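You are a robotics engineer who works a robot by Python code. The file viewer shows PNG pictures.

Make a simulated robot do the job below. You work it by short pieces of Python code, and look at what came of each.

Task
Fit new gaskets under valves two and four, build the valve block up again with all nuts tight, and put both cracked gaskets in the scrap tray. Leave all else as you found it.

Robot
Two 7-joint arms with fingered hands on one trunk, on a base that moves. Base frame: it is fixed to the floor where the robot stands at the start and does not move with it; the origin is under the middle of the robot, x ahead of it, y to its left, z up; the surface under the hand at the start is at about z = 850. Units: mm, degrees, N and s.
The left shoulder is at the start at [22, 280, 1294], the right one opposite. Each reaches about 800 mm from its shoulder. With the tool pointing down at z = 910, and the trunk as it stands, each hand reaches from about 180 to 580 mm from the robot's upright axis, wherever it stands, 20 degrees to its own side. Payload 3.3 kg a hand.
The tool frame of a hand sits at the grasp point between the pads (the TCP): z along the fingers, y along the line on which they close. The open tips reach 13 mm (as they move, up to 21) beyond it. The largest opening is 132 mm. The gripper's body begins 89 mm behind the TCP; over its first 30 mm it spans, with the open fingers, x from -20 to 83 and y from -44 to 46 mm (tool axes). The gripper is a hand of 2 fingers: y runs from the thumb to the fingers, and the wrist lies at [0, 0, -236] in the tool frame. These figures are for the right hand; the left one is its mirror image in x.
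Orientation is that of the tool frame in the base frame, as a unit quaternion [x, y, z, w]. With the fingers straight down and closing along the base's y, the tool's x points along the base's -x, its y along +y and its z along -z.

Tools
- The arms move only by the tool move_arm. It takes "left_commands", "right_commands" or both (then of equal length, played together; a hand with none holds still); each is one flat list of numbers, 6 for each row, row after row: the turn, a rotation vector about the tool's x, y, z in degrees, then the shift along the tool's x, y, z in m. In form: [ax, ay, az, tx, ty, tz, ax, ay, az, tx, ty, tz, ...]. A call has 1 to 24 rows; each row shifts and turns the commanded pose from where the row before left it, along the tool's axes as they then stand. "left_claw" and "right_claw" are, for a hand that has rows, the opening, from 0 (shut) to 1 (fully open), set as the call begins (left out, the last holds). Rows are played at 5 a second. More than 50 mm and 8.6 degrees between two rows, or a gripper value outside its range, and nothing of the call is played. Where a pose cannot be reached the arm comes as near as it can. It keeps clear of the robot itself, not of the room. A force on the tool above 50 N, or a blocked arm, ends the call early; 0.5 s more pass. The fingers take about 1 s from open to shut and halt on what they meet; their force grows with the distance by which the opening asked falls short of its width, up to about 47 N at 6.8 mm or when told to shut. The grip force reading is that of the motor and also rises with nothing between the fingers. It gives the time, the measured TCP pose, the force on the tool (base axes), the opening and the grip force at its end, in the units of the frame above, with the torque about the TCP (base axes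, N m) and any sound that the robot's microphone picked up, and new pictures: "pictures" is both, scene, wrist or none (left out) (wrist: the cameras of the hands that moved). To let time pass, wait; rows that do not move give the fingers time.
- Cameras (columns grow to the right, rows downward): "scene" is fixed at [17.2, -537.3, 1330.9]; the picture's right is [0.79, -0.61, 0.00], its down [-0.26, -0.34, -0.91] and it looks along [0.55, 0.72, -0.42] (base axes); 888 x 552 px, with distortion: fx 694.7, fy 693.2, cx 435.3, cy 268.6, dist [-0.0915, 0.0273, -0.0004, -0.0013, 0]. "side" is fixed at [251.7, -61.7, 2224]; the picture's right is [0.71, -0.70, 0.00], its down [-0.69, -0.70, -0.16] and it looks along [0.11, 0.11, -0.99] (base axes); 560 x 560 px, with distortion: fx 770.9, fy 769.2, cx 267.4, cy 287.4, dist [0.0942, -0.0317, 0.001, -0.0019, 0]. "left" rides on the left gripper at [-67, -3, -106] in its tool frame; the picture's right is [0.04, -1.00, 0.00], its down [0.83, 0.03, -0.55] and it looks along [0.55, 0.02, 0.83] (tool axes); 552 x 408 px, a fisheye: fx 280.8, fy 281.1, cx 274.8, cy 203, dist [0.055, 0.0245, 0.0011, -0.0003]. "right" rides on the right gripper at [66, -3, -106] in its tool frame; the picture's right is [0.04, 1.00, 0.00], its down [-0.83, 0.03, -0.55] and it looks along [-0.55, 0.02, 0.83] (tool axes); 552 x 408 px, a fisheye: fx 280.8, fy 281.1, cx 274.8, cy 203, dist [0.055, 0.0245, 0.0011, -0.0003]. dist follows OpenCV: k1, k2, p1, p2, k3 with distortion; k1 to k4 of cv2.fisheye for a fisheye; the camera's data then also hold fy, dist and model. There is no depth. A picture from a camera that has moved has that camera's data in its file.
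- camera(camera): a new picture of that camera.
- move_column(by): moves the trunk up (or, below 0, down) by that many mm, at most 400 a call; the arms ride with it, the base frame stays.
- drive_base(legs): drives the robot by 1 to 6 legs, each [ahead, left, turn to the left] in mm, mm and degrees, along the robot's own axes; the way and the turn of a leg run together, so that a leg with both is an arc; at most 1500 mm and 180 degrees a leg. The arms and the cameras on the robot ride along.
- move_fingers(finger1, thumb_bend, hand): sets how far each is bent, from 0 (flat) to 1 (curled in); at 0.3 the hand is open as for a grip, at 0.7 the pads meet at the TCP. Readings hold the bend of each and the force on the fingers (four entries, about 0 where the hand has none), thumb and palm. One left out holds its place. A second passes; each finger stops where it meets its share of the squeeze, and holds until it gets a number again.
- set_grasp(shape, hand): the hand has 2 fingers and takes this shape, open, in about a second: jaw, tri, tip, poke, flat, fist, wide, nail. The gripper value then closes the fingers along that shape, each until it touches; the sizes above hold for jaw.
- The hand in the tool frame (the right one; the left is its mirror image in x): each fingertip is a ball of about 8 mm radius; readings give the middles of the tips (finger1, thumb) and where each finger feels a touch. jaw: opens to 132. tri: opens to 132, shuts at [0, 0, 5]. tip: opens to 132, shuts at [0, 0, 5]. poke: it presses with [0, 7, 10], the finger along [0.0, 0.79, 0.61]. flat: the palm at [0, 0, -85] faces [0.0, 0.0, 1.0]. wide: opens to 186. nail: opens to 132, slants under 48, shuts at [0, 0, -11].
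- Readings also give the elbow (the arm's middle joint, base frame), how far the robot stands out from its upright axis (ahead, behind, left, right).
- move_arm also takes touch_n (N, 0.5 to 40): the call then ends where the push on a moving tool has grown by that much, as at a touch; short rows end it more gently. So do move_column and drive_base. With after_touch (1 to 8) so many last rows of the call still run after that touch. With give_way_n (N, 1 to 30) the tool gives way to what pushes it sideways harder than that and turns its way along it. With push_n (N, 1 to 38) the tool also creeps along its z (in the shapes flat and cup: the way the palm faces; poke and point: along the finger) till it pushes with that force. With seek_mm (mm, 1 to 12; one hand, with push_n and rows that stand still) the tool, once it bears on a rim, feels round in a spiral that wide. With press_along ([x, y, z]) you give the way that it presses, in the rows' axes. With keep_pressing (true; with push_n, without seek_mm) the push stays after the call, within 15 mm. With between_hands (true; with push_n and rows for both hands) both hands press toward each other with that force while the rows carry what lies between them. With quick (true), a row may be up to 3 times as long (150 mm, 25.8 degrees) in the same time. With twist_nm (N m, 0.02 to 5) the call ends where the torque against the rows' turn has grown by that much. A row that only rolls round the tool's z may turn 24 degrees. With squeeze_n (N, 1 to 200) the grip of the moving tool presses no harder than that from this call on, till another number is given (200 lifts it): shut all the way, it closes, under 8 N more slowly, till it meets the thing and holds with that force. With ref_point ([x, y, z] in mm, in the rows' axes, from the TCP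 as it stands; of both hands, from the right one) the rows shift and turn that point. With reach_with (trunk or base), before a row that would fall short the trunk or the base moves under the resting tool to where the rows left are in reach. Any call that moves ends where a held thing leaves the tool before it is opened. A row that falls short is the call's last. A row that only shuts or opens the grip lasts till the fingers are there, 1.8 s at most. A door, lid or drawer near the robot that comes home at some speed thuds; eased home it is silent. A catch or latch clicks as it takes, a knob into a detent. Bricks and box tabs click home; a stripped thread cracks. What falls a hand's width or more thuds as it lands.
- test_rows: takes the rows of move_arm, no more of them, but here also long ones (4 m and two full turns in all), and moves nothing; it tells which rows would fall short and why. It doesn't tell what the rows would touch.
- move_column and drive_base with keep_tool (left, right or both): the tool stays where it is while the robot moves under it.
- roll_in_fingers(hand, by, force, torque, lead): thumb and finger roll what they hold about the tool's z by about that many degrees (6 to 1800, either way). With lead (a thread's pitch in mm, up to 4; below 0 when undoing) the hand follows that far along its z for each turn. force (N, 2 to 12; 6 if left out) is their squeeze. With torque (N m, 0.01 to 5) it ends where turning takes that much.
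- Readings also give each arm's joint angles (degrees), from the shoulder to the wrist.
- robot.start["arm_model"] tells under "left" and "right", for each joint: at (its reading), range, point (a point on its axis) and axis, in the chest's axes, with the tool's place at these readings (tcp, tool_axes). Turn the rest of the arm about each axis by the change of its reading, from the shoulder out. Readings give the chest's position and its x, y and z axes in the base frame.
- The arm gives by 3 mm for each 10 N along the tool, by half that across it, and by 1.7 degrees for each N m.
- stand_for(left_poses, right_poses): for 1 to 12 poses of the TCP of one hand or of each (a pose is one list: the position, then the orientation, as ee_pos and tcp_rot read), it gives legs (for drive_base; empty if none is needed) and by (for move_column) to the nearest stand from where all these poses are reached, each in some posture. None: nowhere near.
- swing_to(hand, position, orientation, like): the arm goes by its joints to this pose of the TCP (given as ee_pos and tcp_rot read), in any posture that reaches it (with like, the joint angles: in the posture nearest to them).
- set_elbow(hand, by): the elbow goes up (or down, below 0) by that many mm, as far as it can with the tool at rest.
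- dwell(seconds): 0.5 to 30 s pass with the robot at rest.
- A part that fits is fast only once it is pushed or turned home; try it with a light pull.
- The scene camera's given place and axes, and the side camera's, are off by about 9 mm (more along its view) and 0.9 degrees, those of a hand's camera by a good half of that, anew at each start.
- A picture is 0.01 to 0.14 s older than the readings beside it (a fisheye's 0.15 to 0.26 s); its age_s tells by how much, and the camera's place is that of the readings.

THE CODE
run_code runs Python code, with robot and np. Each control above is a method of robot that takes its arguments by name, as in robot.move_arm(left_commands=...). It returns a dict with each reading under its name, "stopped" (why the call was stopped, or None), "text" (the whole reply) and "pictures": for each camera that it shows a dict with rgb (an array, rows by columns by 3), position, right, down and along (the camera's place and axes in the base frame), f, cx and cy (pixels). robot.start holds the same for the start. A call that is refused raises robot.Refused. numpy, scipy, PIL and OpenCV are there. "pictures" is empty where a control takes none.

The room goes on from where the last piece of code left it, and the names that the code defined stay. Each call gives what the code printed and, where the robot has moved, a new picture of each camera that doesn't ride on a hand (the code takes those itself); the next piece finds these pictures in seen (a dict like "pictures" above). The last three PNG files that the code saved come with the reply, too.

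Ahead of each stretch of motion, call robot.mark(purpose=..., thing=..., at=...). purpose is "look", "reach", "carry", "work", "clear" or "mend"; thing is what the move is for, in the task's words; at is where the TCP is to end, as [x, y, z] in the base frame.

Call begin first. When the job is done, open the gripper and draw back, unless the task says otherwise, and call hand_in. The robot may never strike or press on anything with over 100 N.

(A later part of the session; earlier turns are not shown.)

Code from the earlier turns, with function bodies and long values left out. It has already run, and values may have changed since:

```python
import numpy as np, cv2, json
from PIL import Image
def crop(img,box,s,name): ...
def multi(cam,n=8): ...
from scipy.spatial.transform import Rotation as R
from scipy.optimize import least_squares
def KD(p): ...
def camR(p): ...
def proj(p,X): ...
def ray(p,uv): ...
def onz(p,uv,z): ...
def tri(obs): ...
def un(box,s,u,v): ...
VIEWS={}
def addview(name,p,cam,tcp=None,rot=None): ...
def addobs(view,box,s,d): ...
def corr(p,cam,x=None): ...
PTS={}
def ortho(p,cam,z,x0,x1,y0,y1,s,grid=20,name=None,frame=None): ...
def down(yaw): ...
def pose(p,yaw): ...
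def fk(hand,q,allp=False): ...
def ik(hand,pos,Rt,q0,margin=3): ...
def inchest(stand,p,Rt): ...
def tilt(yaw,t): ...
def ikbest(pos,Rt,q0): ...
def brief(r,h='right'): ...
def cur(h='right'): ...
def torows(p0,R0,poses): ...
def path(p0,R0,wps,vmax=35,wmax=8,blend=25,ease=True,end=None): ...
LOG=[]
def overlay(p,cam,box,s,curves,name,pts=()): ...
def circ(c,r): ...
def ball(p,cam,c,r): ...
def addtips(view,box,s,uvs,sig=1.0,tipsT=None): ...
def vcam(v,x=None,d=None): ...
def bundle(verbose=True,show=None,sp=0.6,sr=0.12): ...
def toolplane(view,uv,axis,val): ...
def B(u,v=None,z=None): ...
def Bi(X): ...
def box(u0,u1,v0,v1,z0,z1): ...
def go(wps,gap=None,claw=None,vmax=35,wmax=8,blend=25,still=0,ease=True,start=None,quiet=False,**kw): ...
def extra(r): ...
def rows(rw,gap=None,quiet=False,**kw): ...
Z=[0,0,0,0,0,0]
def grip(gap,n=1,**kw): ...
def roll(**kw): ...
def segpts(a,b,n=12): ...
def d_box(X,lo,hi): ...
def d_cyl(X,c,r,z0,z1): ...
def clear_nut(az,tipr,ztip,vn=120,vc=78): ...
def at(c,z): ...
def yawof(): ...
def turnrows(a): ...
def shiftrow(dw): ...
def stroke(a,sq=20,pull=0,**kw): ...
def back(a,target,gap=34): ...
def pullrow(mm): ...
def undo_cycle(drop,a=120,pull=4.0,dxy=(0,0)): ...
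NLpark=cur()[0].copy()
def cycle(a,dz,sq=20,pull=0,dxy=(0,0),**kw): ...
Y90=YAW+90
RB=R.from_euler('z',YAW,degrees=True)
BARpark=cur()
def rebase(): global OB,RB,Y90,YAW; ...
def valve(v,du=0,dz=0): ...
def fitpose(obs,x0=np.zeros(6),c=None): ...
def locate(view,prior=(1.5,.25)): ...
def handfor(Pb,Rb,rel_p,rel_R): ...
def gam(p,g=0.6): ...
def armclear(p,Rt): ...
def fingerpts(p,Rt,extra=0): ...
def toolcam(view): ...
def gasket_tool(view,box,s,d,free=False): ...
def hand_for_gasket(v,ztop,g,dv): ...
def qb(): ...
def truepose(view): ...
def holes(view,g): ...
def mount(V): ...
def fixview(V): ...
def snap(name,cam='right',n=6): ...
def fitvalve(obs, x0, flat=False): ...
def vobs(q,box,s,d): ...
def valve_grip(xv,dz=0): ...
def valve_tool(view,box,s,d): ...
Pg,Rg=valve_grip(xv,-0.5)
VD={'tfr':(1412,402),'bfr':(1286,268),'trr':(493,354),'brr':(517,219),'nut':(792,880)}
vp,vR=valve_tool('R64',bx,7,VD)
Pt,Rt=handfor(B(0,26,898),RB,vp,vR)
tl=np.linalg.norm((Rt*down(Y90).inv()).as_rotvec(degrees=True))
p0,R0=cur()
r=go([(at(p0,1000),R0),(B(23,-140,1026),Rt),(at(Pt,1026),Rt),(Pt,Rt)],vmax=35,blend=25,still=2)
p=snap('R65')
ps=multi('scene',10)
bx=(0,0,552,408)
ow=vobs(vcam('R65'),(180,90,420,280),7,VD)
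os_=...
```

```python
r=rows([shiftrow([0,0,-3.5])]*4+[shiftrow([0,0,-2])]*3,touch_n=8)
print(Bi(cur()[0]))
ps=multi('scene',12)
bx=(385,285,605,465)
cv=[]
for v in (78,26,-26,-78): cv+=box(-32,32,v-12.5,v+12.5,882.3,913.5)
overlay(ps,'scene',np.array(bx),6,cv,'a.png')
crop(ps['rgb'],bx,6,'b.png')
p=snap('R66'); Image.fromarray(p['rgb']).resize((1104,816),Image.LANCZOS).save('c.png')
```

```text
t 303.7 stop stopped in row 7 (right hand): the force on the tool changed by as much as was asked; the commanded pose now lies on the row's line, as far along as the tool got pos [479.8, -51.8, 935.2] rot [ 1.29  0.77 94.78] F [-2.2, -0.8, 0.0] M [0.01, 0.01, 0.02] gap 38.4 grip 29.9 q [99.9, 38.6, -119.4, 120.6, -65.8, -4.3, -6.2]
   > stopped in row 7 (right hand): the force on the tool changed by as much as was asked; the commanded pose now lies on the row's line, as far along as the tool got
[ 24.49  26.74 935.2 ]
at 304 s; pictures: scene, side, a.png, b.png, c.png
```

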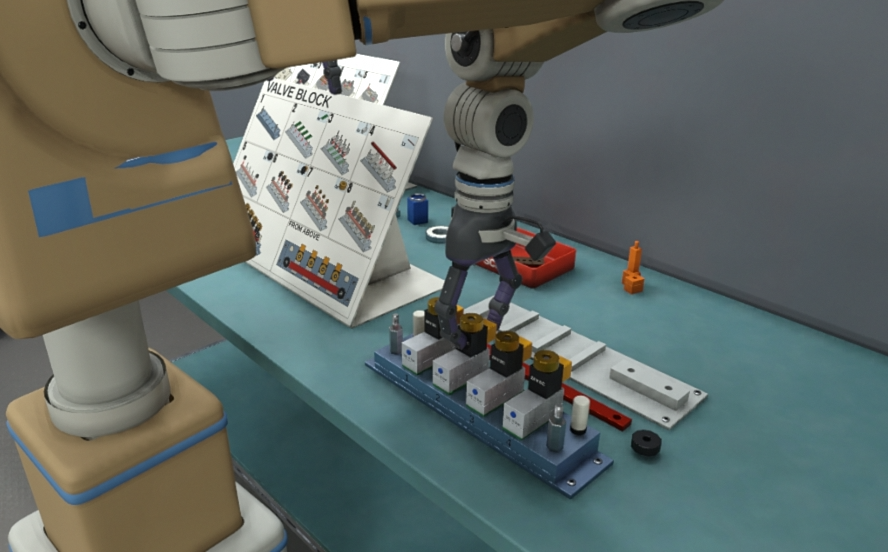

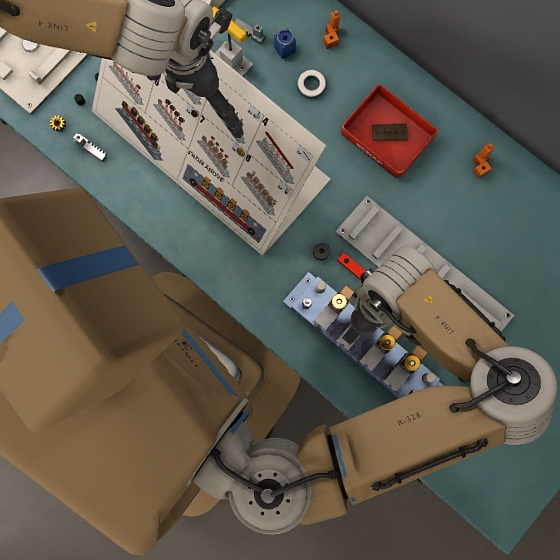

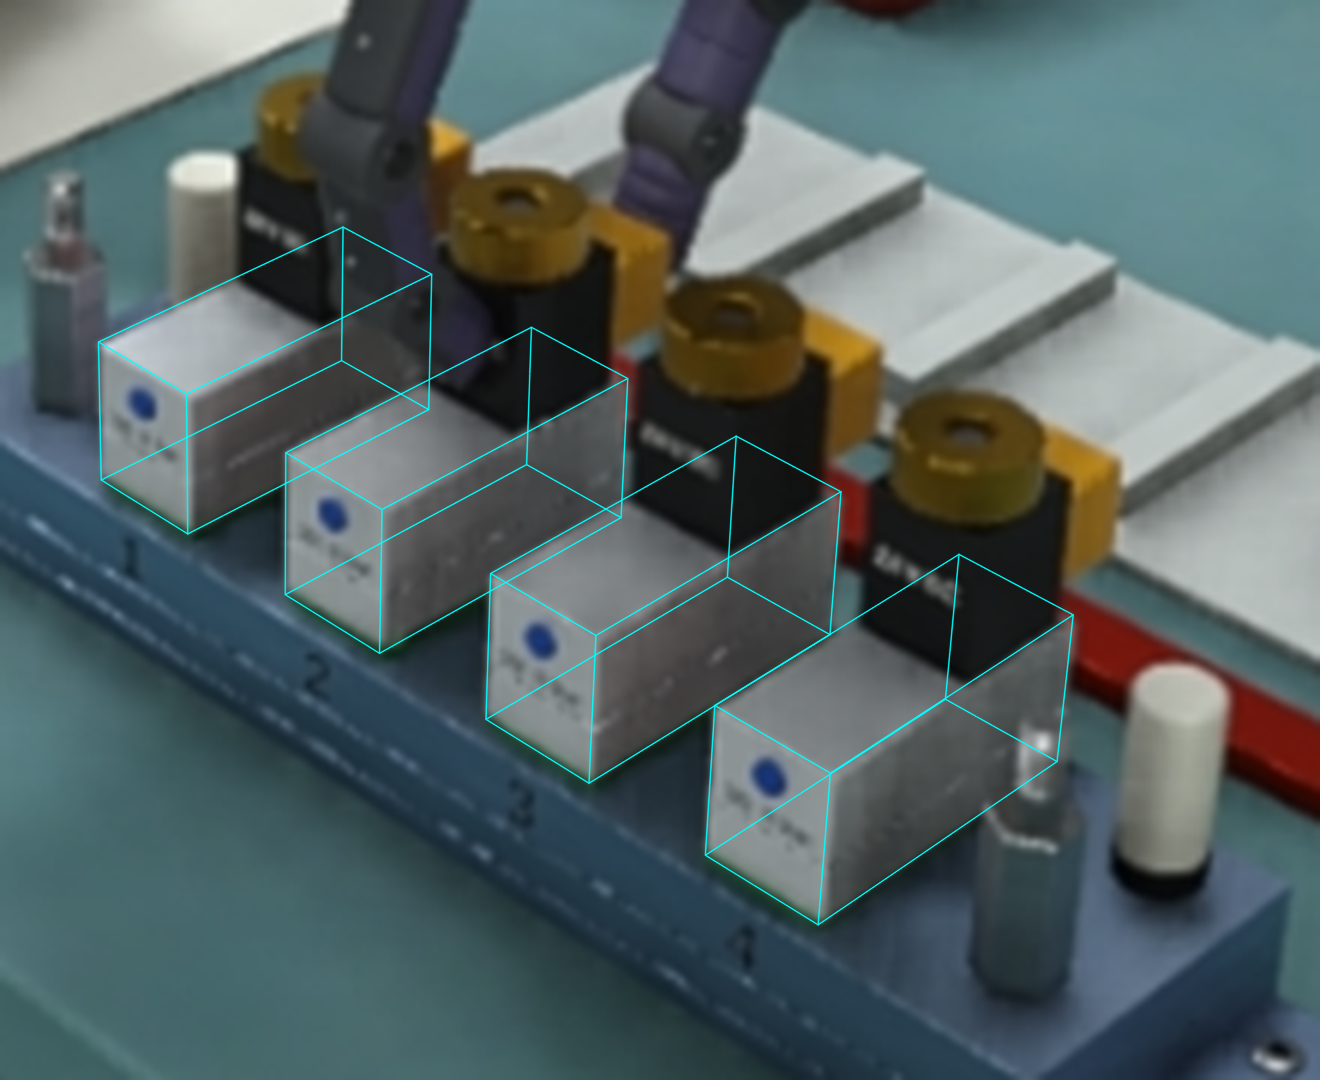

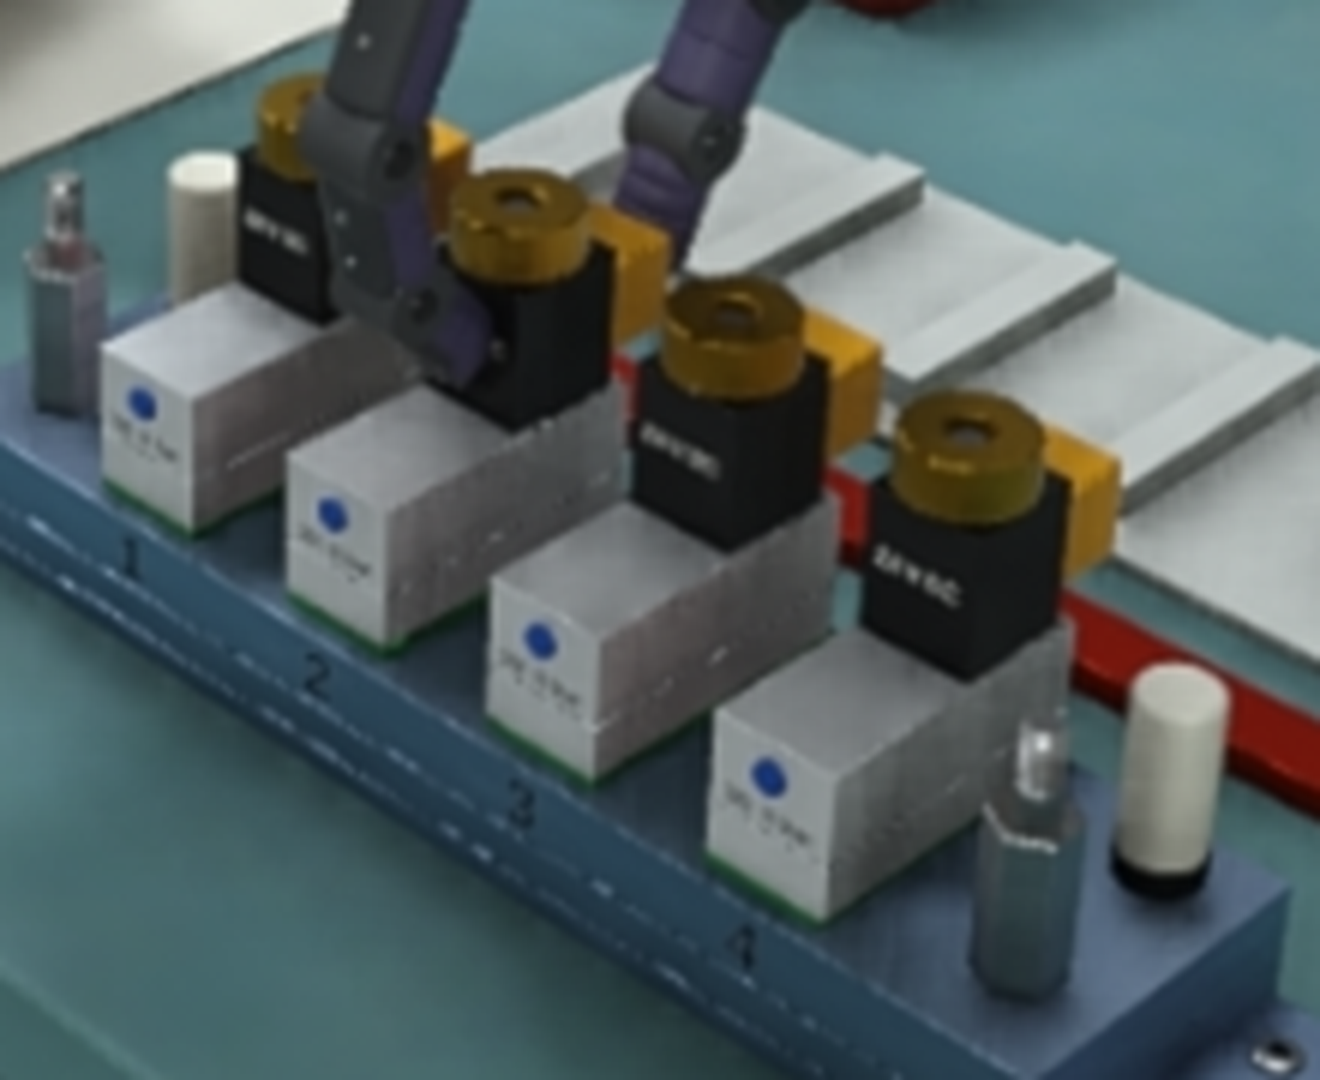

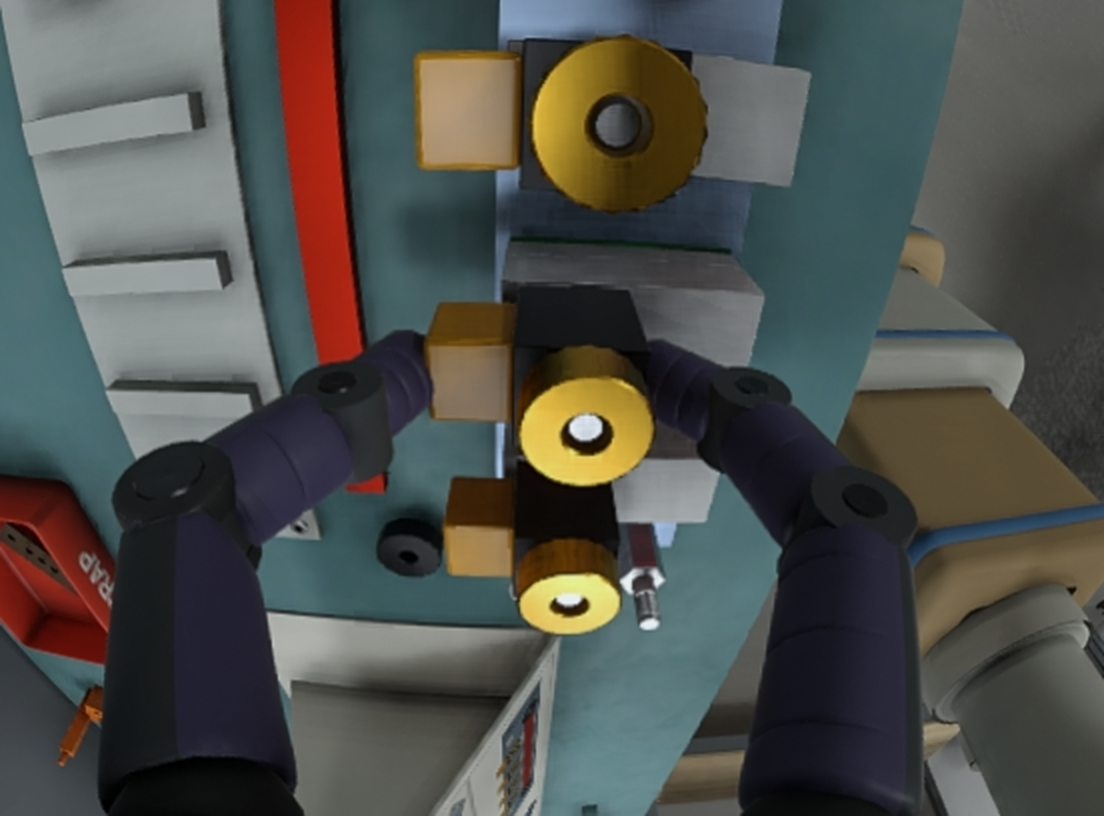

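```python
crop(VIEWS['R63']['p']['rgb'],(165,195,235,365),8,'a.png')
crop(VIEWS['R61']['p']['rgb'],(110,225,180,295),12,'b.png')
for r in LOG:
    if 160<r['t']<186: print(r['t'],r['right_shape'],np.round(Bi(r['right_ee_pos']),1),np.round((R.from_quat(r['right_tcp_rot'])*down(0).inv()).as_rotvec(degrees=True),1),r['right_contact_force'],r['right_finger_gap'],r['right_finger_force'],r['right_fingertips'])
print(BARpark)
```

```text
162.8 tip [ -17.  -120.5  940.9] [ 0.2  0.3 -1.7] [0.3, -0.1, 0.1] 34.6 0.2 [[0.3, 25.4, 5.5], [0.7, -24.9, 5.2]]
165.4 tip [ -17.  -120.2  942.4] [  0.1   0.1 119.8] [2.4, -0.5, -1.5] 24.2 19.7 [[0.4, 19.9, 5.0], [0.4, -19.6, 3.4]]
166.4 tip [ -17.3 -121.2  954.8] [ -0.1  -0.  119.6] [0.3, -0.2, 0.1] 24.2 20.0 [[0.4, 19.9, 5.0], [-0.9, -19.1, 3.9]]
168.2 tip [  78.3 -168.4  873.4] [ 0.5  0.1 94.6] [0.0, 0.1, -1.5] 24.2 20.2 [[0.4, 19.9, 5.0], [-0.9, -19.1, 3.9]]
169.5 tip [  76.5 -170.   864.6] [ 0.3 -0.  94.1] [-0.2, 0.3, 1.7] 24.2 20.2 [[0.4, 19.9, 5.0], [-0.9, -19.1, 3.9]]
170.5 tip [  76.9 -170.   864.5] [ 0.1  0.1 94.1] [0.0, -0.2, 0.1] 40.2 0.0 [[0.0, 28.0, 4.8], [0.5, -27.8, 5.1]]
173.2 tip [-16.7  -1.  973.8] [-0.  -0.  94.1] [-0.3, 0.1, 0.5] 39.6 0.1 [[0.3, 27.1, 4.7], [0.5, -27.8, 5.1]]
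174.7 tip [-16.3   0.3 917.9] [ 0.1 -0.  94.6] [0.8, 0.7, -0.2] 29.4 0.0 [[-0.5, 22.8, 4.4], [0.3, -22.8, 4.0]]
175.2 tip [-17.4  -0.5 923.7] [ 0.1 -0.1 94.6] [1.0, 0.0, 0.0] 29.4 0.1 [[-0.5, 22.8, 4.4], [0.3, -22.8, 4.0]]
176.7 tip [-15.9  -0.  922.5] [ 0.1 -0.  94.6] [1.5, -0.4, -0.9] 12.6 47.1 [[0.6, 12.1, 3.3], [-0.1, -12.0, 2.9]]
178.2 tip [-15.8   1.  940.3] [ 0.1 -0.1 94.6] [0.9, 0.1, -1.2] 12.7 46.6 [[0.4, 13.2, 4.4], [-0.1, -12.0, 2.9]]
180.9 tip [ 94.6   0.  869.3] [-0.3 -0.  94.6] [0.8, 0.3, -0.8] 12.7 46.7 [[0.4, 13.2, 4.4], [-0.1, -12.0, 2.9]]
182.0 tip [ 95.2  -1.2 863.2] [-0.4 -0.  94.6] [0.8, -0.4, -0.3] 13.0 46.9 [[0.1, 12.6, 4.0], [-0.1, -12.0, 2.9]]
183.3 tip [ 95.3  -1.7 864.7] [-0.4 -0.  94.6] [0.0, 0.3, 0.0] 27.5 0.0 [[0.1, 18.0, 2.7], [0.3, -18.9, 2.5]]
185.8 tip [ 12.4 -77.4 972.8] [ 0.4 -0.1 94.6] [0.1, -0.3, -0.9] 27.4 0.1 [[-0.6, 22.8, 4.8], [0.2, -22.3, 5.4]]
(array([552.5, -74. , 863.2]), Rotation.from_matrix(array([[ 0.08, -1.  ,  0.  ],
                            [-1.  , -0.08, -0.  ],
                            [ 0.  , -0.  , -1.  ]])))
at 304 s; pictures: a.png, b.png
```

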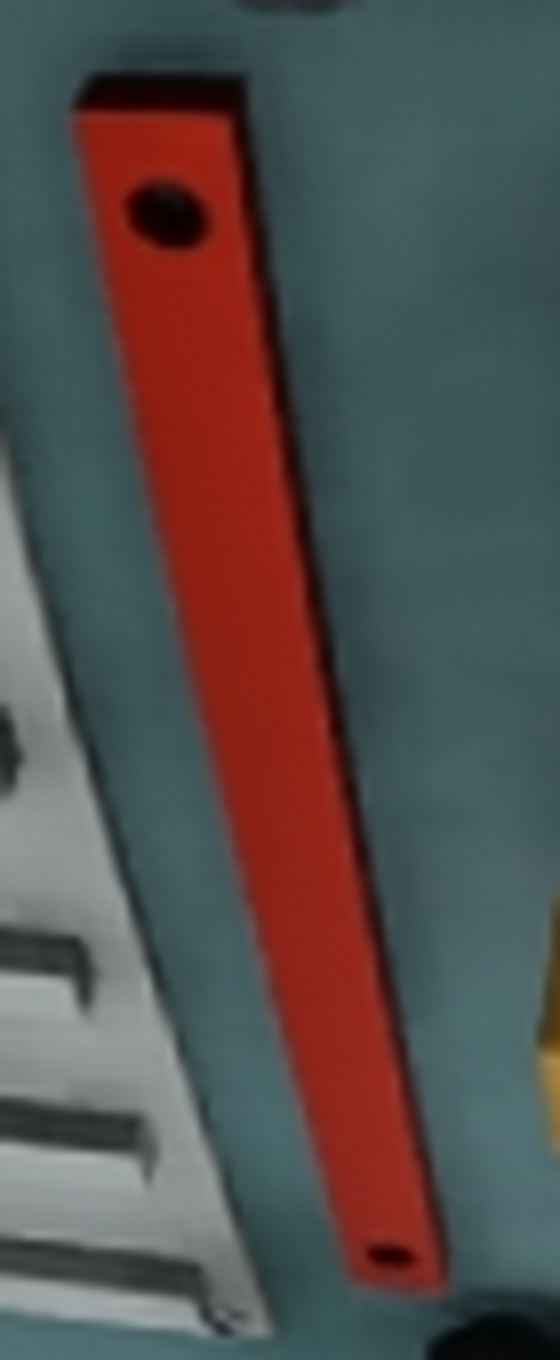

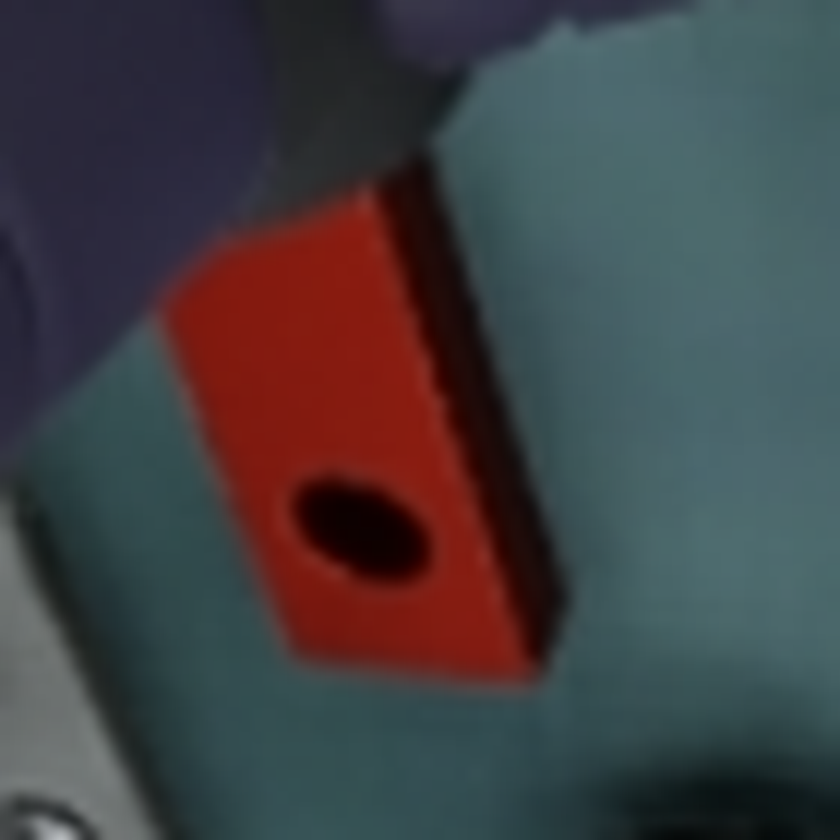

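```python
q=vcam('R63'); bx=(165,195,235,365)
for z in (857.6,):
  for k,uv in {'hR':(168,215),'hL':(391,1255),'cRr':(73,112),'cRf':(233,115),'cLr':(352,1286),'cLf':(448,1293)}.items(): print('R63',k,Bi(onz(q,un(bx,8,*uv),z)[0]).round(1))
  print('bottom',Bi(onz(q,un(bx,8,247,74),850.6)[0]).round(1),Bi(onz(q,un(bx,8,96,73),850.6)[0]).round(1))
  q=vcam('R61'); bx=(110,225,180,295)
  for k,uv in {'hL':(362,530),'cLr':(293,660),'cLf':(540,686)}.items(): print('R61',k,Bi(onz(q,un(bx,12,*uv),z)[0]).round(1))
  print('bottom',Bi(onz(q,un(bx,12,571,600),850.6)[0]).round(1))
```

```text
R63 hR [  96.1 -120.2  857.6]
R63 hL [ 95.7 119.2 857.6]
R63 cRr [ 105.  -133.5  857.6]
R63 cRf [  86.8 -134.2  857.6]
R63 cLr [104.9 133.9 857.6]
R63 cLf [ 86.6 133.3 857.6]
bottom [  86.9 -134.8  850.6] [ 104.5 -134.   850.6]
R61 hL [ 95.5 120.2 857.6]
R61 cLr [104.6 134.1 857.6]
R61 cLf [ 86.5 134.2 857.6]
bottom [ 86.3 133.5 850.6]
at 304 s; pictures: none, as the robot has not moved
```

```python
p0,R0=cur()
robot.mark(purpose='clear',thing='valve two',at=[float(x) for x in at(p0,962)])
r=rows([Z,pullrow(1),pullrow(10),pullrow(18)],gap=56)
PB=B(95.8,0,863)
robot.mark(purpose='reach',thing='clamp bar',at=[float(x) for x in PB])
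p0,R0=cur()
r=go([(at(p0,985),down(Y90)),(at(PB,975),down(Y90+.1)),(at(PB,876),down(Y90+.1))],gap=34,vmax=30,blend=22,still=2) if p0[2]>=972 else None
if r is None:
    # tips are still beside the coil nut: narrow the fingers only to 44 on this leg
    r=go([(at(p0,985),down(Y90)),(at(PB,975),down(Y90+.1)),(at(PB,876),down(Y90+.1))],gap=40,vmax=30,blend=22,still=2)
print(Bi(cur()[0]))
p=snap('R67'); Image.fromarray(p['rgb']).resize((1656,1224),Image.LANCZOS).save('a.png')
```

```text
t 305.7 stop None pos [479.6, -50.8, 963.6] rot [ 1.03  0.26 94.62] F [-0.3, 0.0, -0.8] M [0.03, 0.02, -0.01] gap 56.0 grip 0.0 q [104.1, 39.6, -117.3, 123.5, -68.6, -0.4, -4.1]
t 307.7 stop None pos [553.6, -75.8, 876.4] rot [ 0.13  0.26 94.62] F [-0.1, 0.4, 0.2] M [-0.02, -0.02, 0.02] gap 40.2 grip 0.0 q [91.9, 36.8, -120.9, 96.4, -60.1, -2.0, -26.5]
[ 96.13  -3.09 876.4 ]
at 308 s; pictures: scene, side, a.png
```

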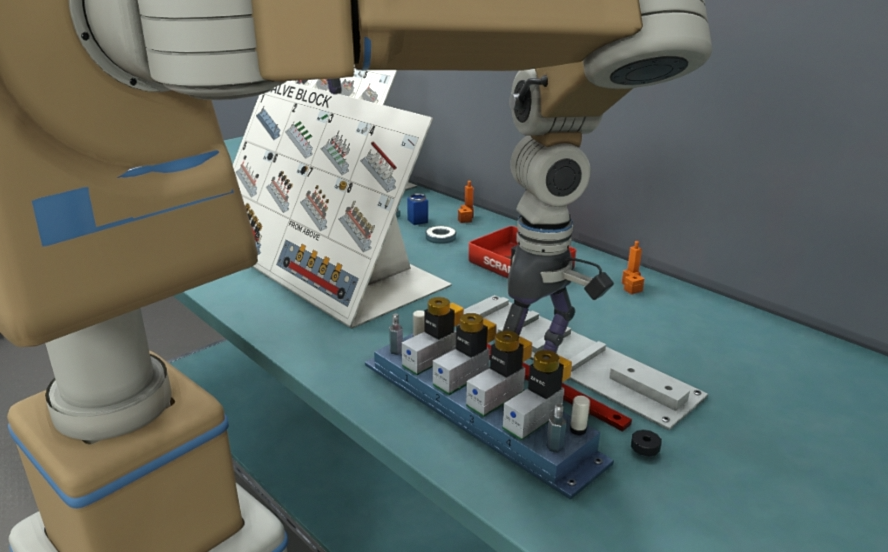

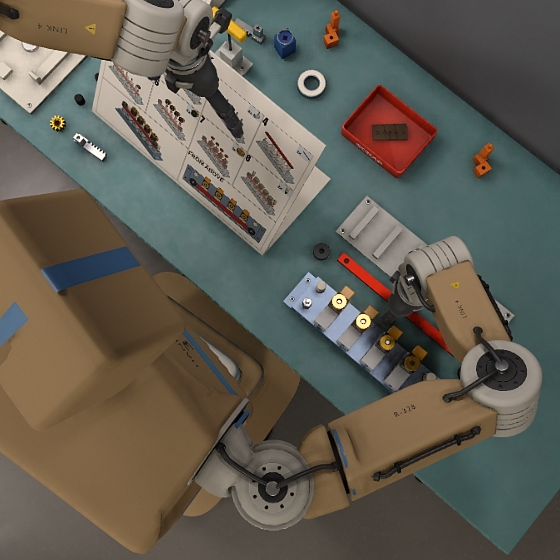

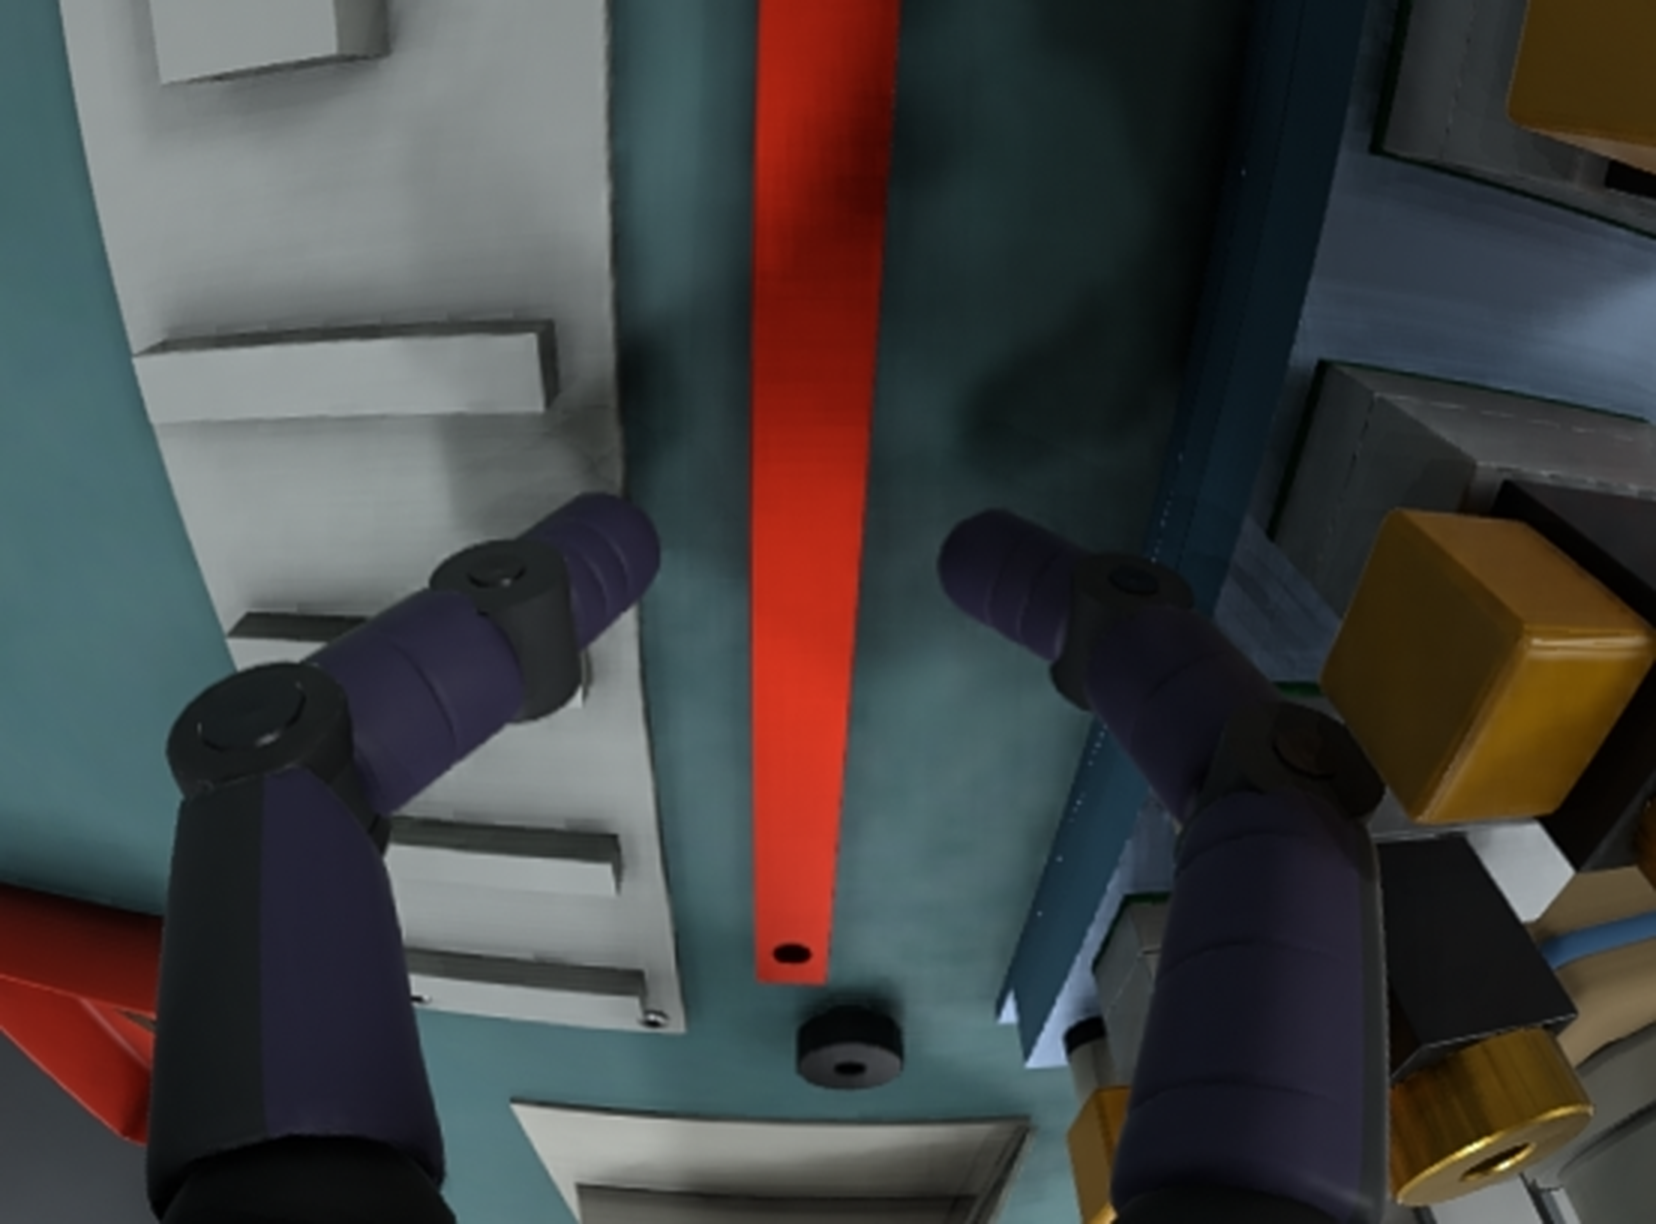

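```python
bx=(0,0,552,408)
PTS['barL']=B(95.6,120,857.6); PTS['g3rr']=B(31.6,-38.6,880.8); PTS['g4rl']=B(31.6,-65.4,880.8)
addobs('R67',bx,3,{'tLf':(654,1019),'barL':(792,953),'kLr':(1026,1066),'pLr':(997,1021),'g3rr':(1321,361),'g4rl':(1371,152)})
locate('R67',prior=(2.5,.3))
q=vcam('R67')
for uv in [(758,0),(900,0),(751,500),(864,500),(757,981),(827,983)]: print(Bi(onz(q,un(bx,3,*uv),857.6)[0]).round(1))
print('left nut',onz(q,un(bx,3,850,1068),866)[0],NLpark)
```

```text
R67 corr [ 0.59  1.   -0.11 -0.12  0.38  0.2 ] rms px 0.39 true tcp in block [ 96.71  -1.29 877.33]
[105.5 -75.1 857.6]
[ 87.3 -76.1 857.6]
[104.9  -2.5 857.6]
[ 87.1  -3.3 857.6]
[104.2 134.  857.6]
[ 85.9 134.1 857.6]
left nut [521.65  92.43 866.  ] [523.6  88.3 865.1]
at 308 s; pictures: none, as the robot has not moved
```

```python
dw=RB.apply([-.6,1.1,0])
r=rows([shiftrow(dw*.6+[0,0,-4]),shiftrow(dw*.4+[0,0,-4])]+[shiftrow([0,0,-3])]*3,gap=27,touch_n=4)
print(Bi(cur()[0]),r['right_fingertips'],r['right_finger forces'])
r=rows([Z]*3,gap=0,squeeze_n=30,push_n=3)
print(Bi(cur()[0]),r['right_fingertips'],r['right_finger forces'])
p=snap('R68'); crop(p['rgb'],(170,120,370,260),8,'a.png')
```

```text
t 309.2 stop stopped in row 5 (right hand): the force on the tool changed by as much as was asked; the commanded pose now lies on the row's line, as far along as the tool got pos [551.3, -73.2, 865.7] rot [ 0.13  0.26 94.62] F [-0.7, 0.3, 0.1] M [0.02, -0.03, 0.01] gap 27.5 grip 0.0 q [92.3, 35.6, -123.6, 96.0, -57.6, -1.7, -25.8]
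   > stopped in row 5 (right hand): the force on the tool changed by as much as was asked; the commanded pose now lies on the row's line, as far along as the tool got
[ 94.05  -0.32 865.7 ] [[0.3, 23.6, 6.1], [-0.3, -22.9, 5.8]] [0.0, 0.1, 0.1, 0.1, 1.2, 0.0]
t 311.0 stop None pos [550.5, -72.5, 866.1] rot [ 0.13  0.26 94.62] F [-0.2, 0.4, 1.2] M [-0.02, 0.0, -0.01] gap 11.5 grip 29.4 q [92.5, 35.7, -123.4, 96.2, -57.8, -1.6, -25.7]
[ 93.31   0.45 866.1 ] [[1.0, 8.6, 2.9], [0.0, -9.7, 2.8]] [26.7, 0.1, 0.0, 0.1, 25.9, 0.0]
at 311 s; pictures: scene, side, a.png
```

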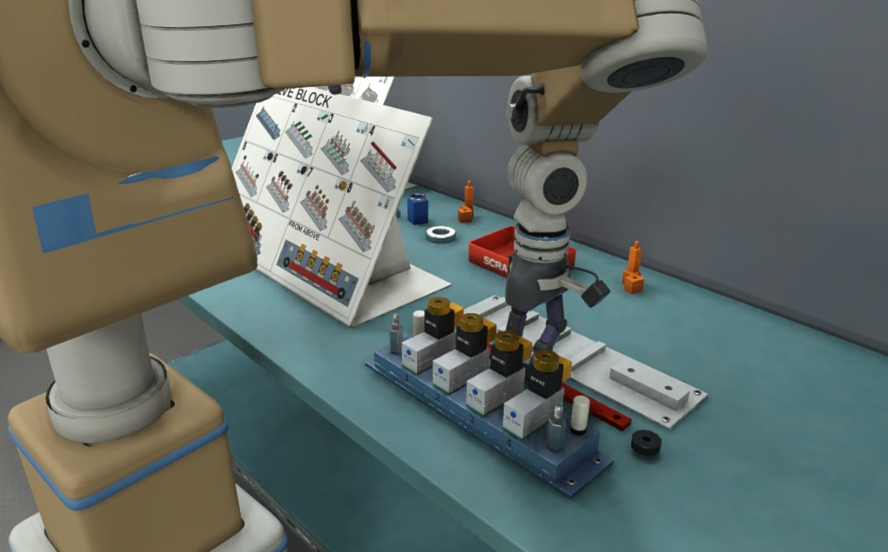

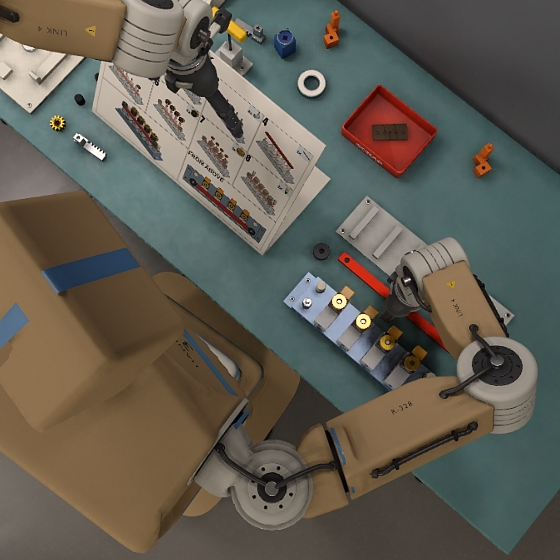

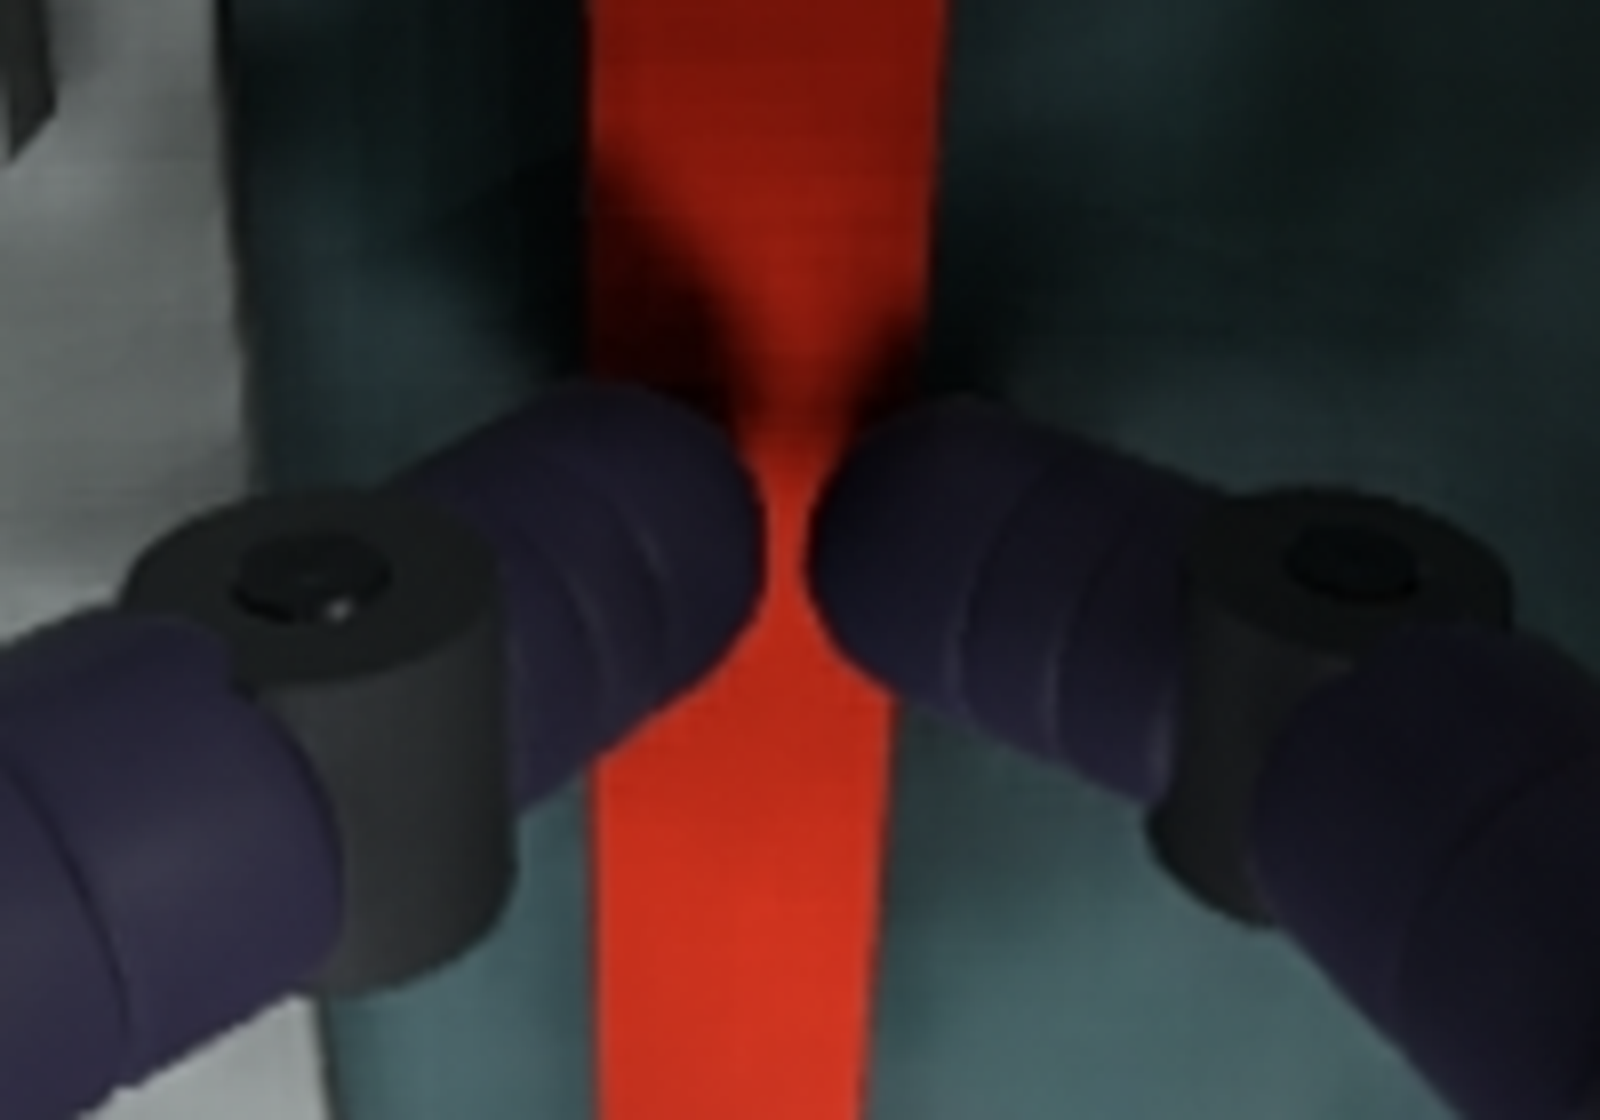

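```python
p=VIEWS['R68']['p']; Image.fromarray(p['rgb']).resize((1656,1224),Image.LANCZOS).save('a.png')
def baredges(view,rows_):
    im=VIEWS[view]['p']['rgb'].astype(float); red=im[...,0]-np.maximum(im[...,1],im[...,2]); out=[]
    for y in rows_:
        s=red[y,215:330]; m=s.max()
        if m<25: continue
        lo=np.median(s[s<m*.2]) if (s<m*.2).any() else 0
        idx=np.where(s>m*.6)[0]; i0,i1=idx[0],idx[-1]
        if i0<4 or i1>len(s)-5: continue
        def edge(i,d):
            hi=s[i+2*d] if 0<=i+2*d<len(s) else m; th=(hi+lo)/2; j=i+2*d
            while s[j-d]>th: j-=d
            return j-d*(s[j]-th)/(s[j]-s[j-d])
        out.append((y,215+edge(i0,1),215+edge(i1,-1)))
    return np.array(out)
def bar_tool(view,rows_,hole=None):
    E=baredges(view,rows_); q=toolcam(view); o=np.array(q['position'])
    def f(x):
        Rg=R.from_rotvec(np.radians(x[3:])); e=[]
        for s_,col in ((-9,1),(9,2)):
            d=Rg.inv().apply(ray(q,np.c_[E[:,col],E[:,0]])); oo=Rg.inv().apply(o-x[:3]); t=-oo[2]/d[:,2]; e+=list(oo[1]+t*d[:,1]-s_)
        if hole is not None: e+=list((proj(q,Rg.apply([-120,0,0])+x[:3])[0]-hole)*2)
        else: e+=[x[0]]
        return np.r_[e,x[3]*.3]
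    s=least_squares(f,[0,0,5,0,0,0],loss='soft_l1',f_scale=.3); print(view,'bar top centre in tool',s.x[:3],'rot',s.x[3:],'rms',np.sqrt((s.fun**2).mean()).round(2)); return s.x
bar_tool('R67',list(range(5,300,6)),un((0,0,552,408),3,792,953))
bar_tool('R68',list(range(5,130,5))+list(range(225,310,5)))
print(VIEWS['R68']['tcp'],Bi(VIEWS['R68']['tcp']))
ps=multi('scene',8); crop(ps['rgb'],(480,300,660,460),7,'b.png')
```

```text
R67 bar top centre in tool [-0.81  0.43 19.45] rot [ 0.02 -0.12  0.01] rms 0.05
R68 bar top centre in tool [ 0.   -1.81  9.88] rot [-0.   -0.51  0.4 ] rms 0.05
[551.39 -72.06 867.37] [ 94.23   0.82 867.37]
at 311 s; pictures: a.png, b.png
```

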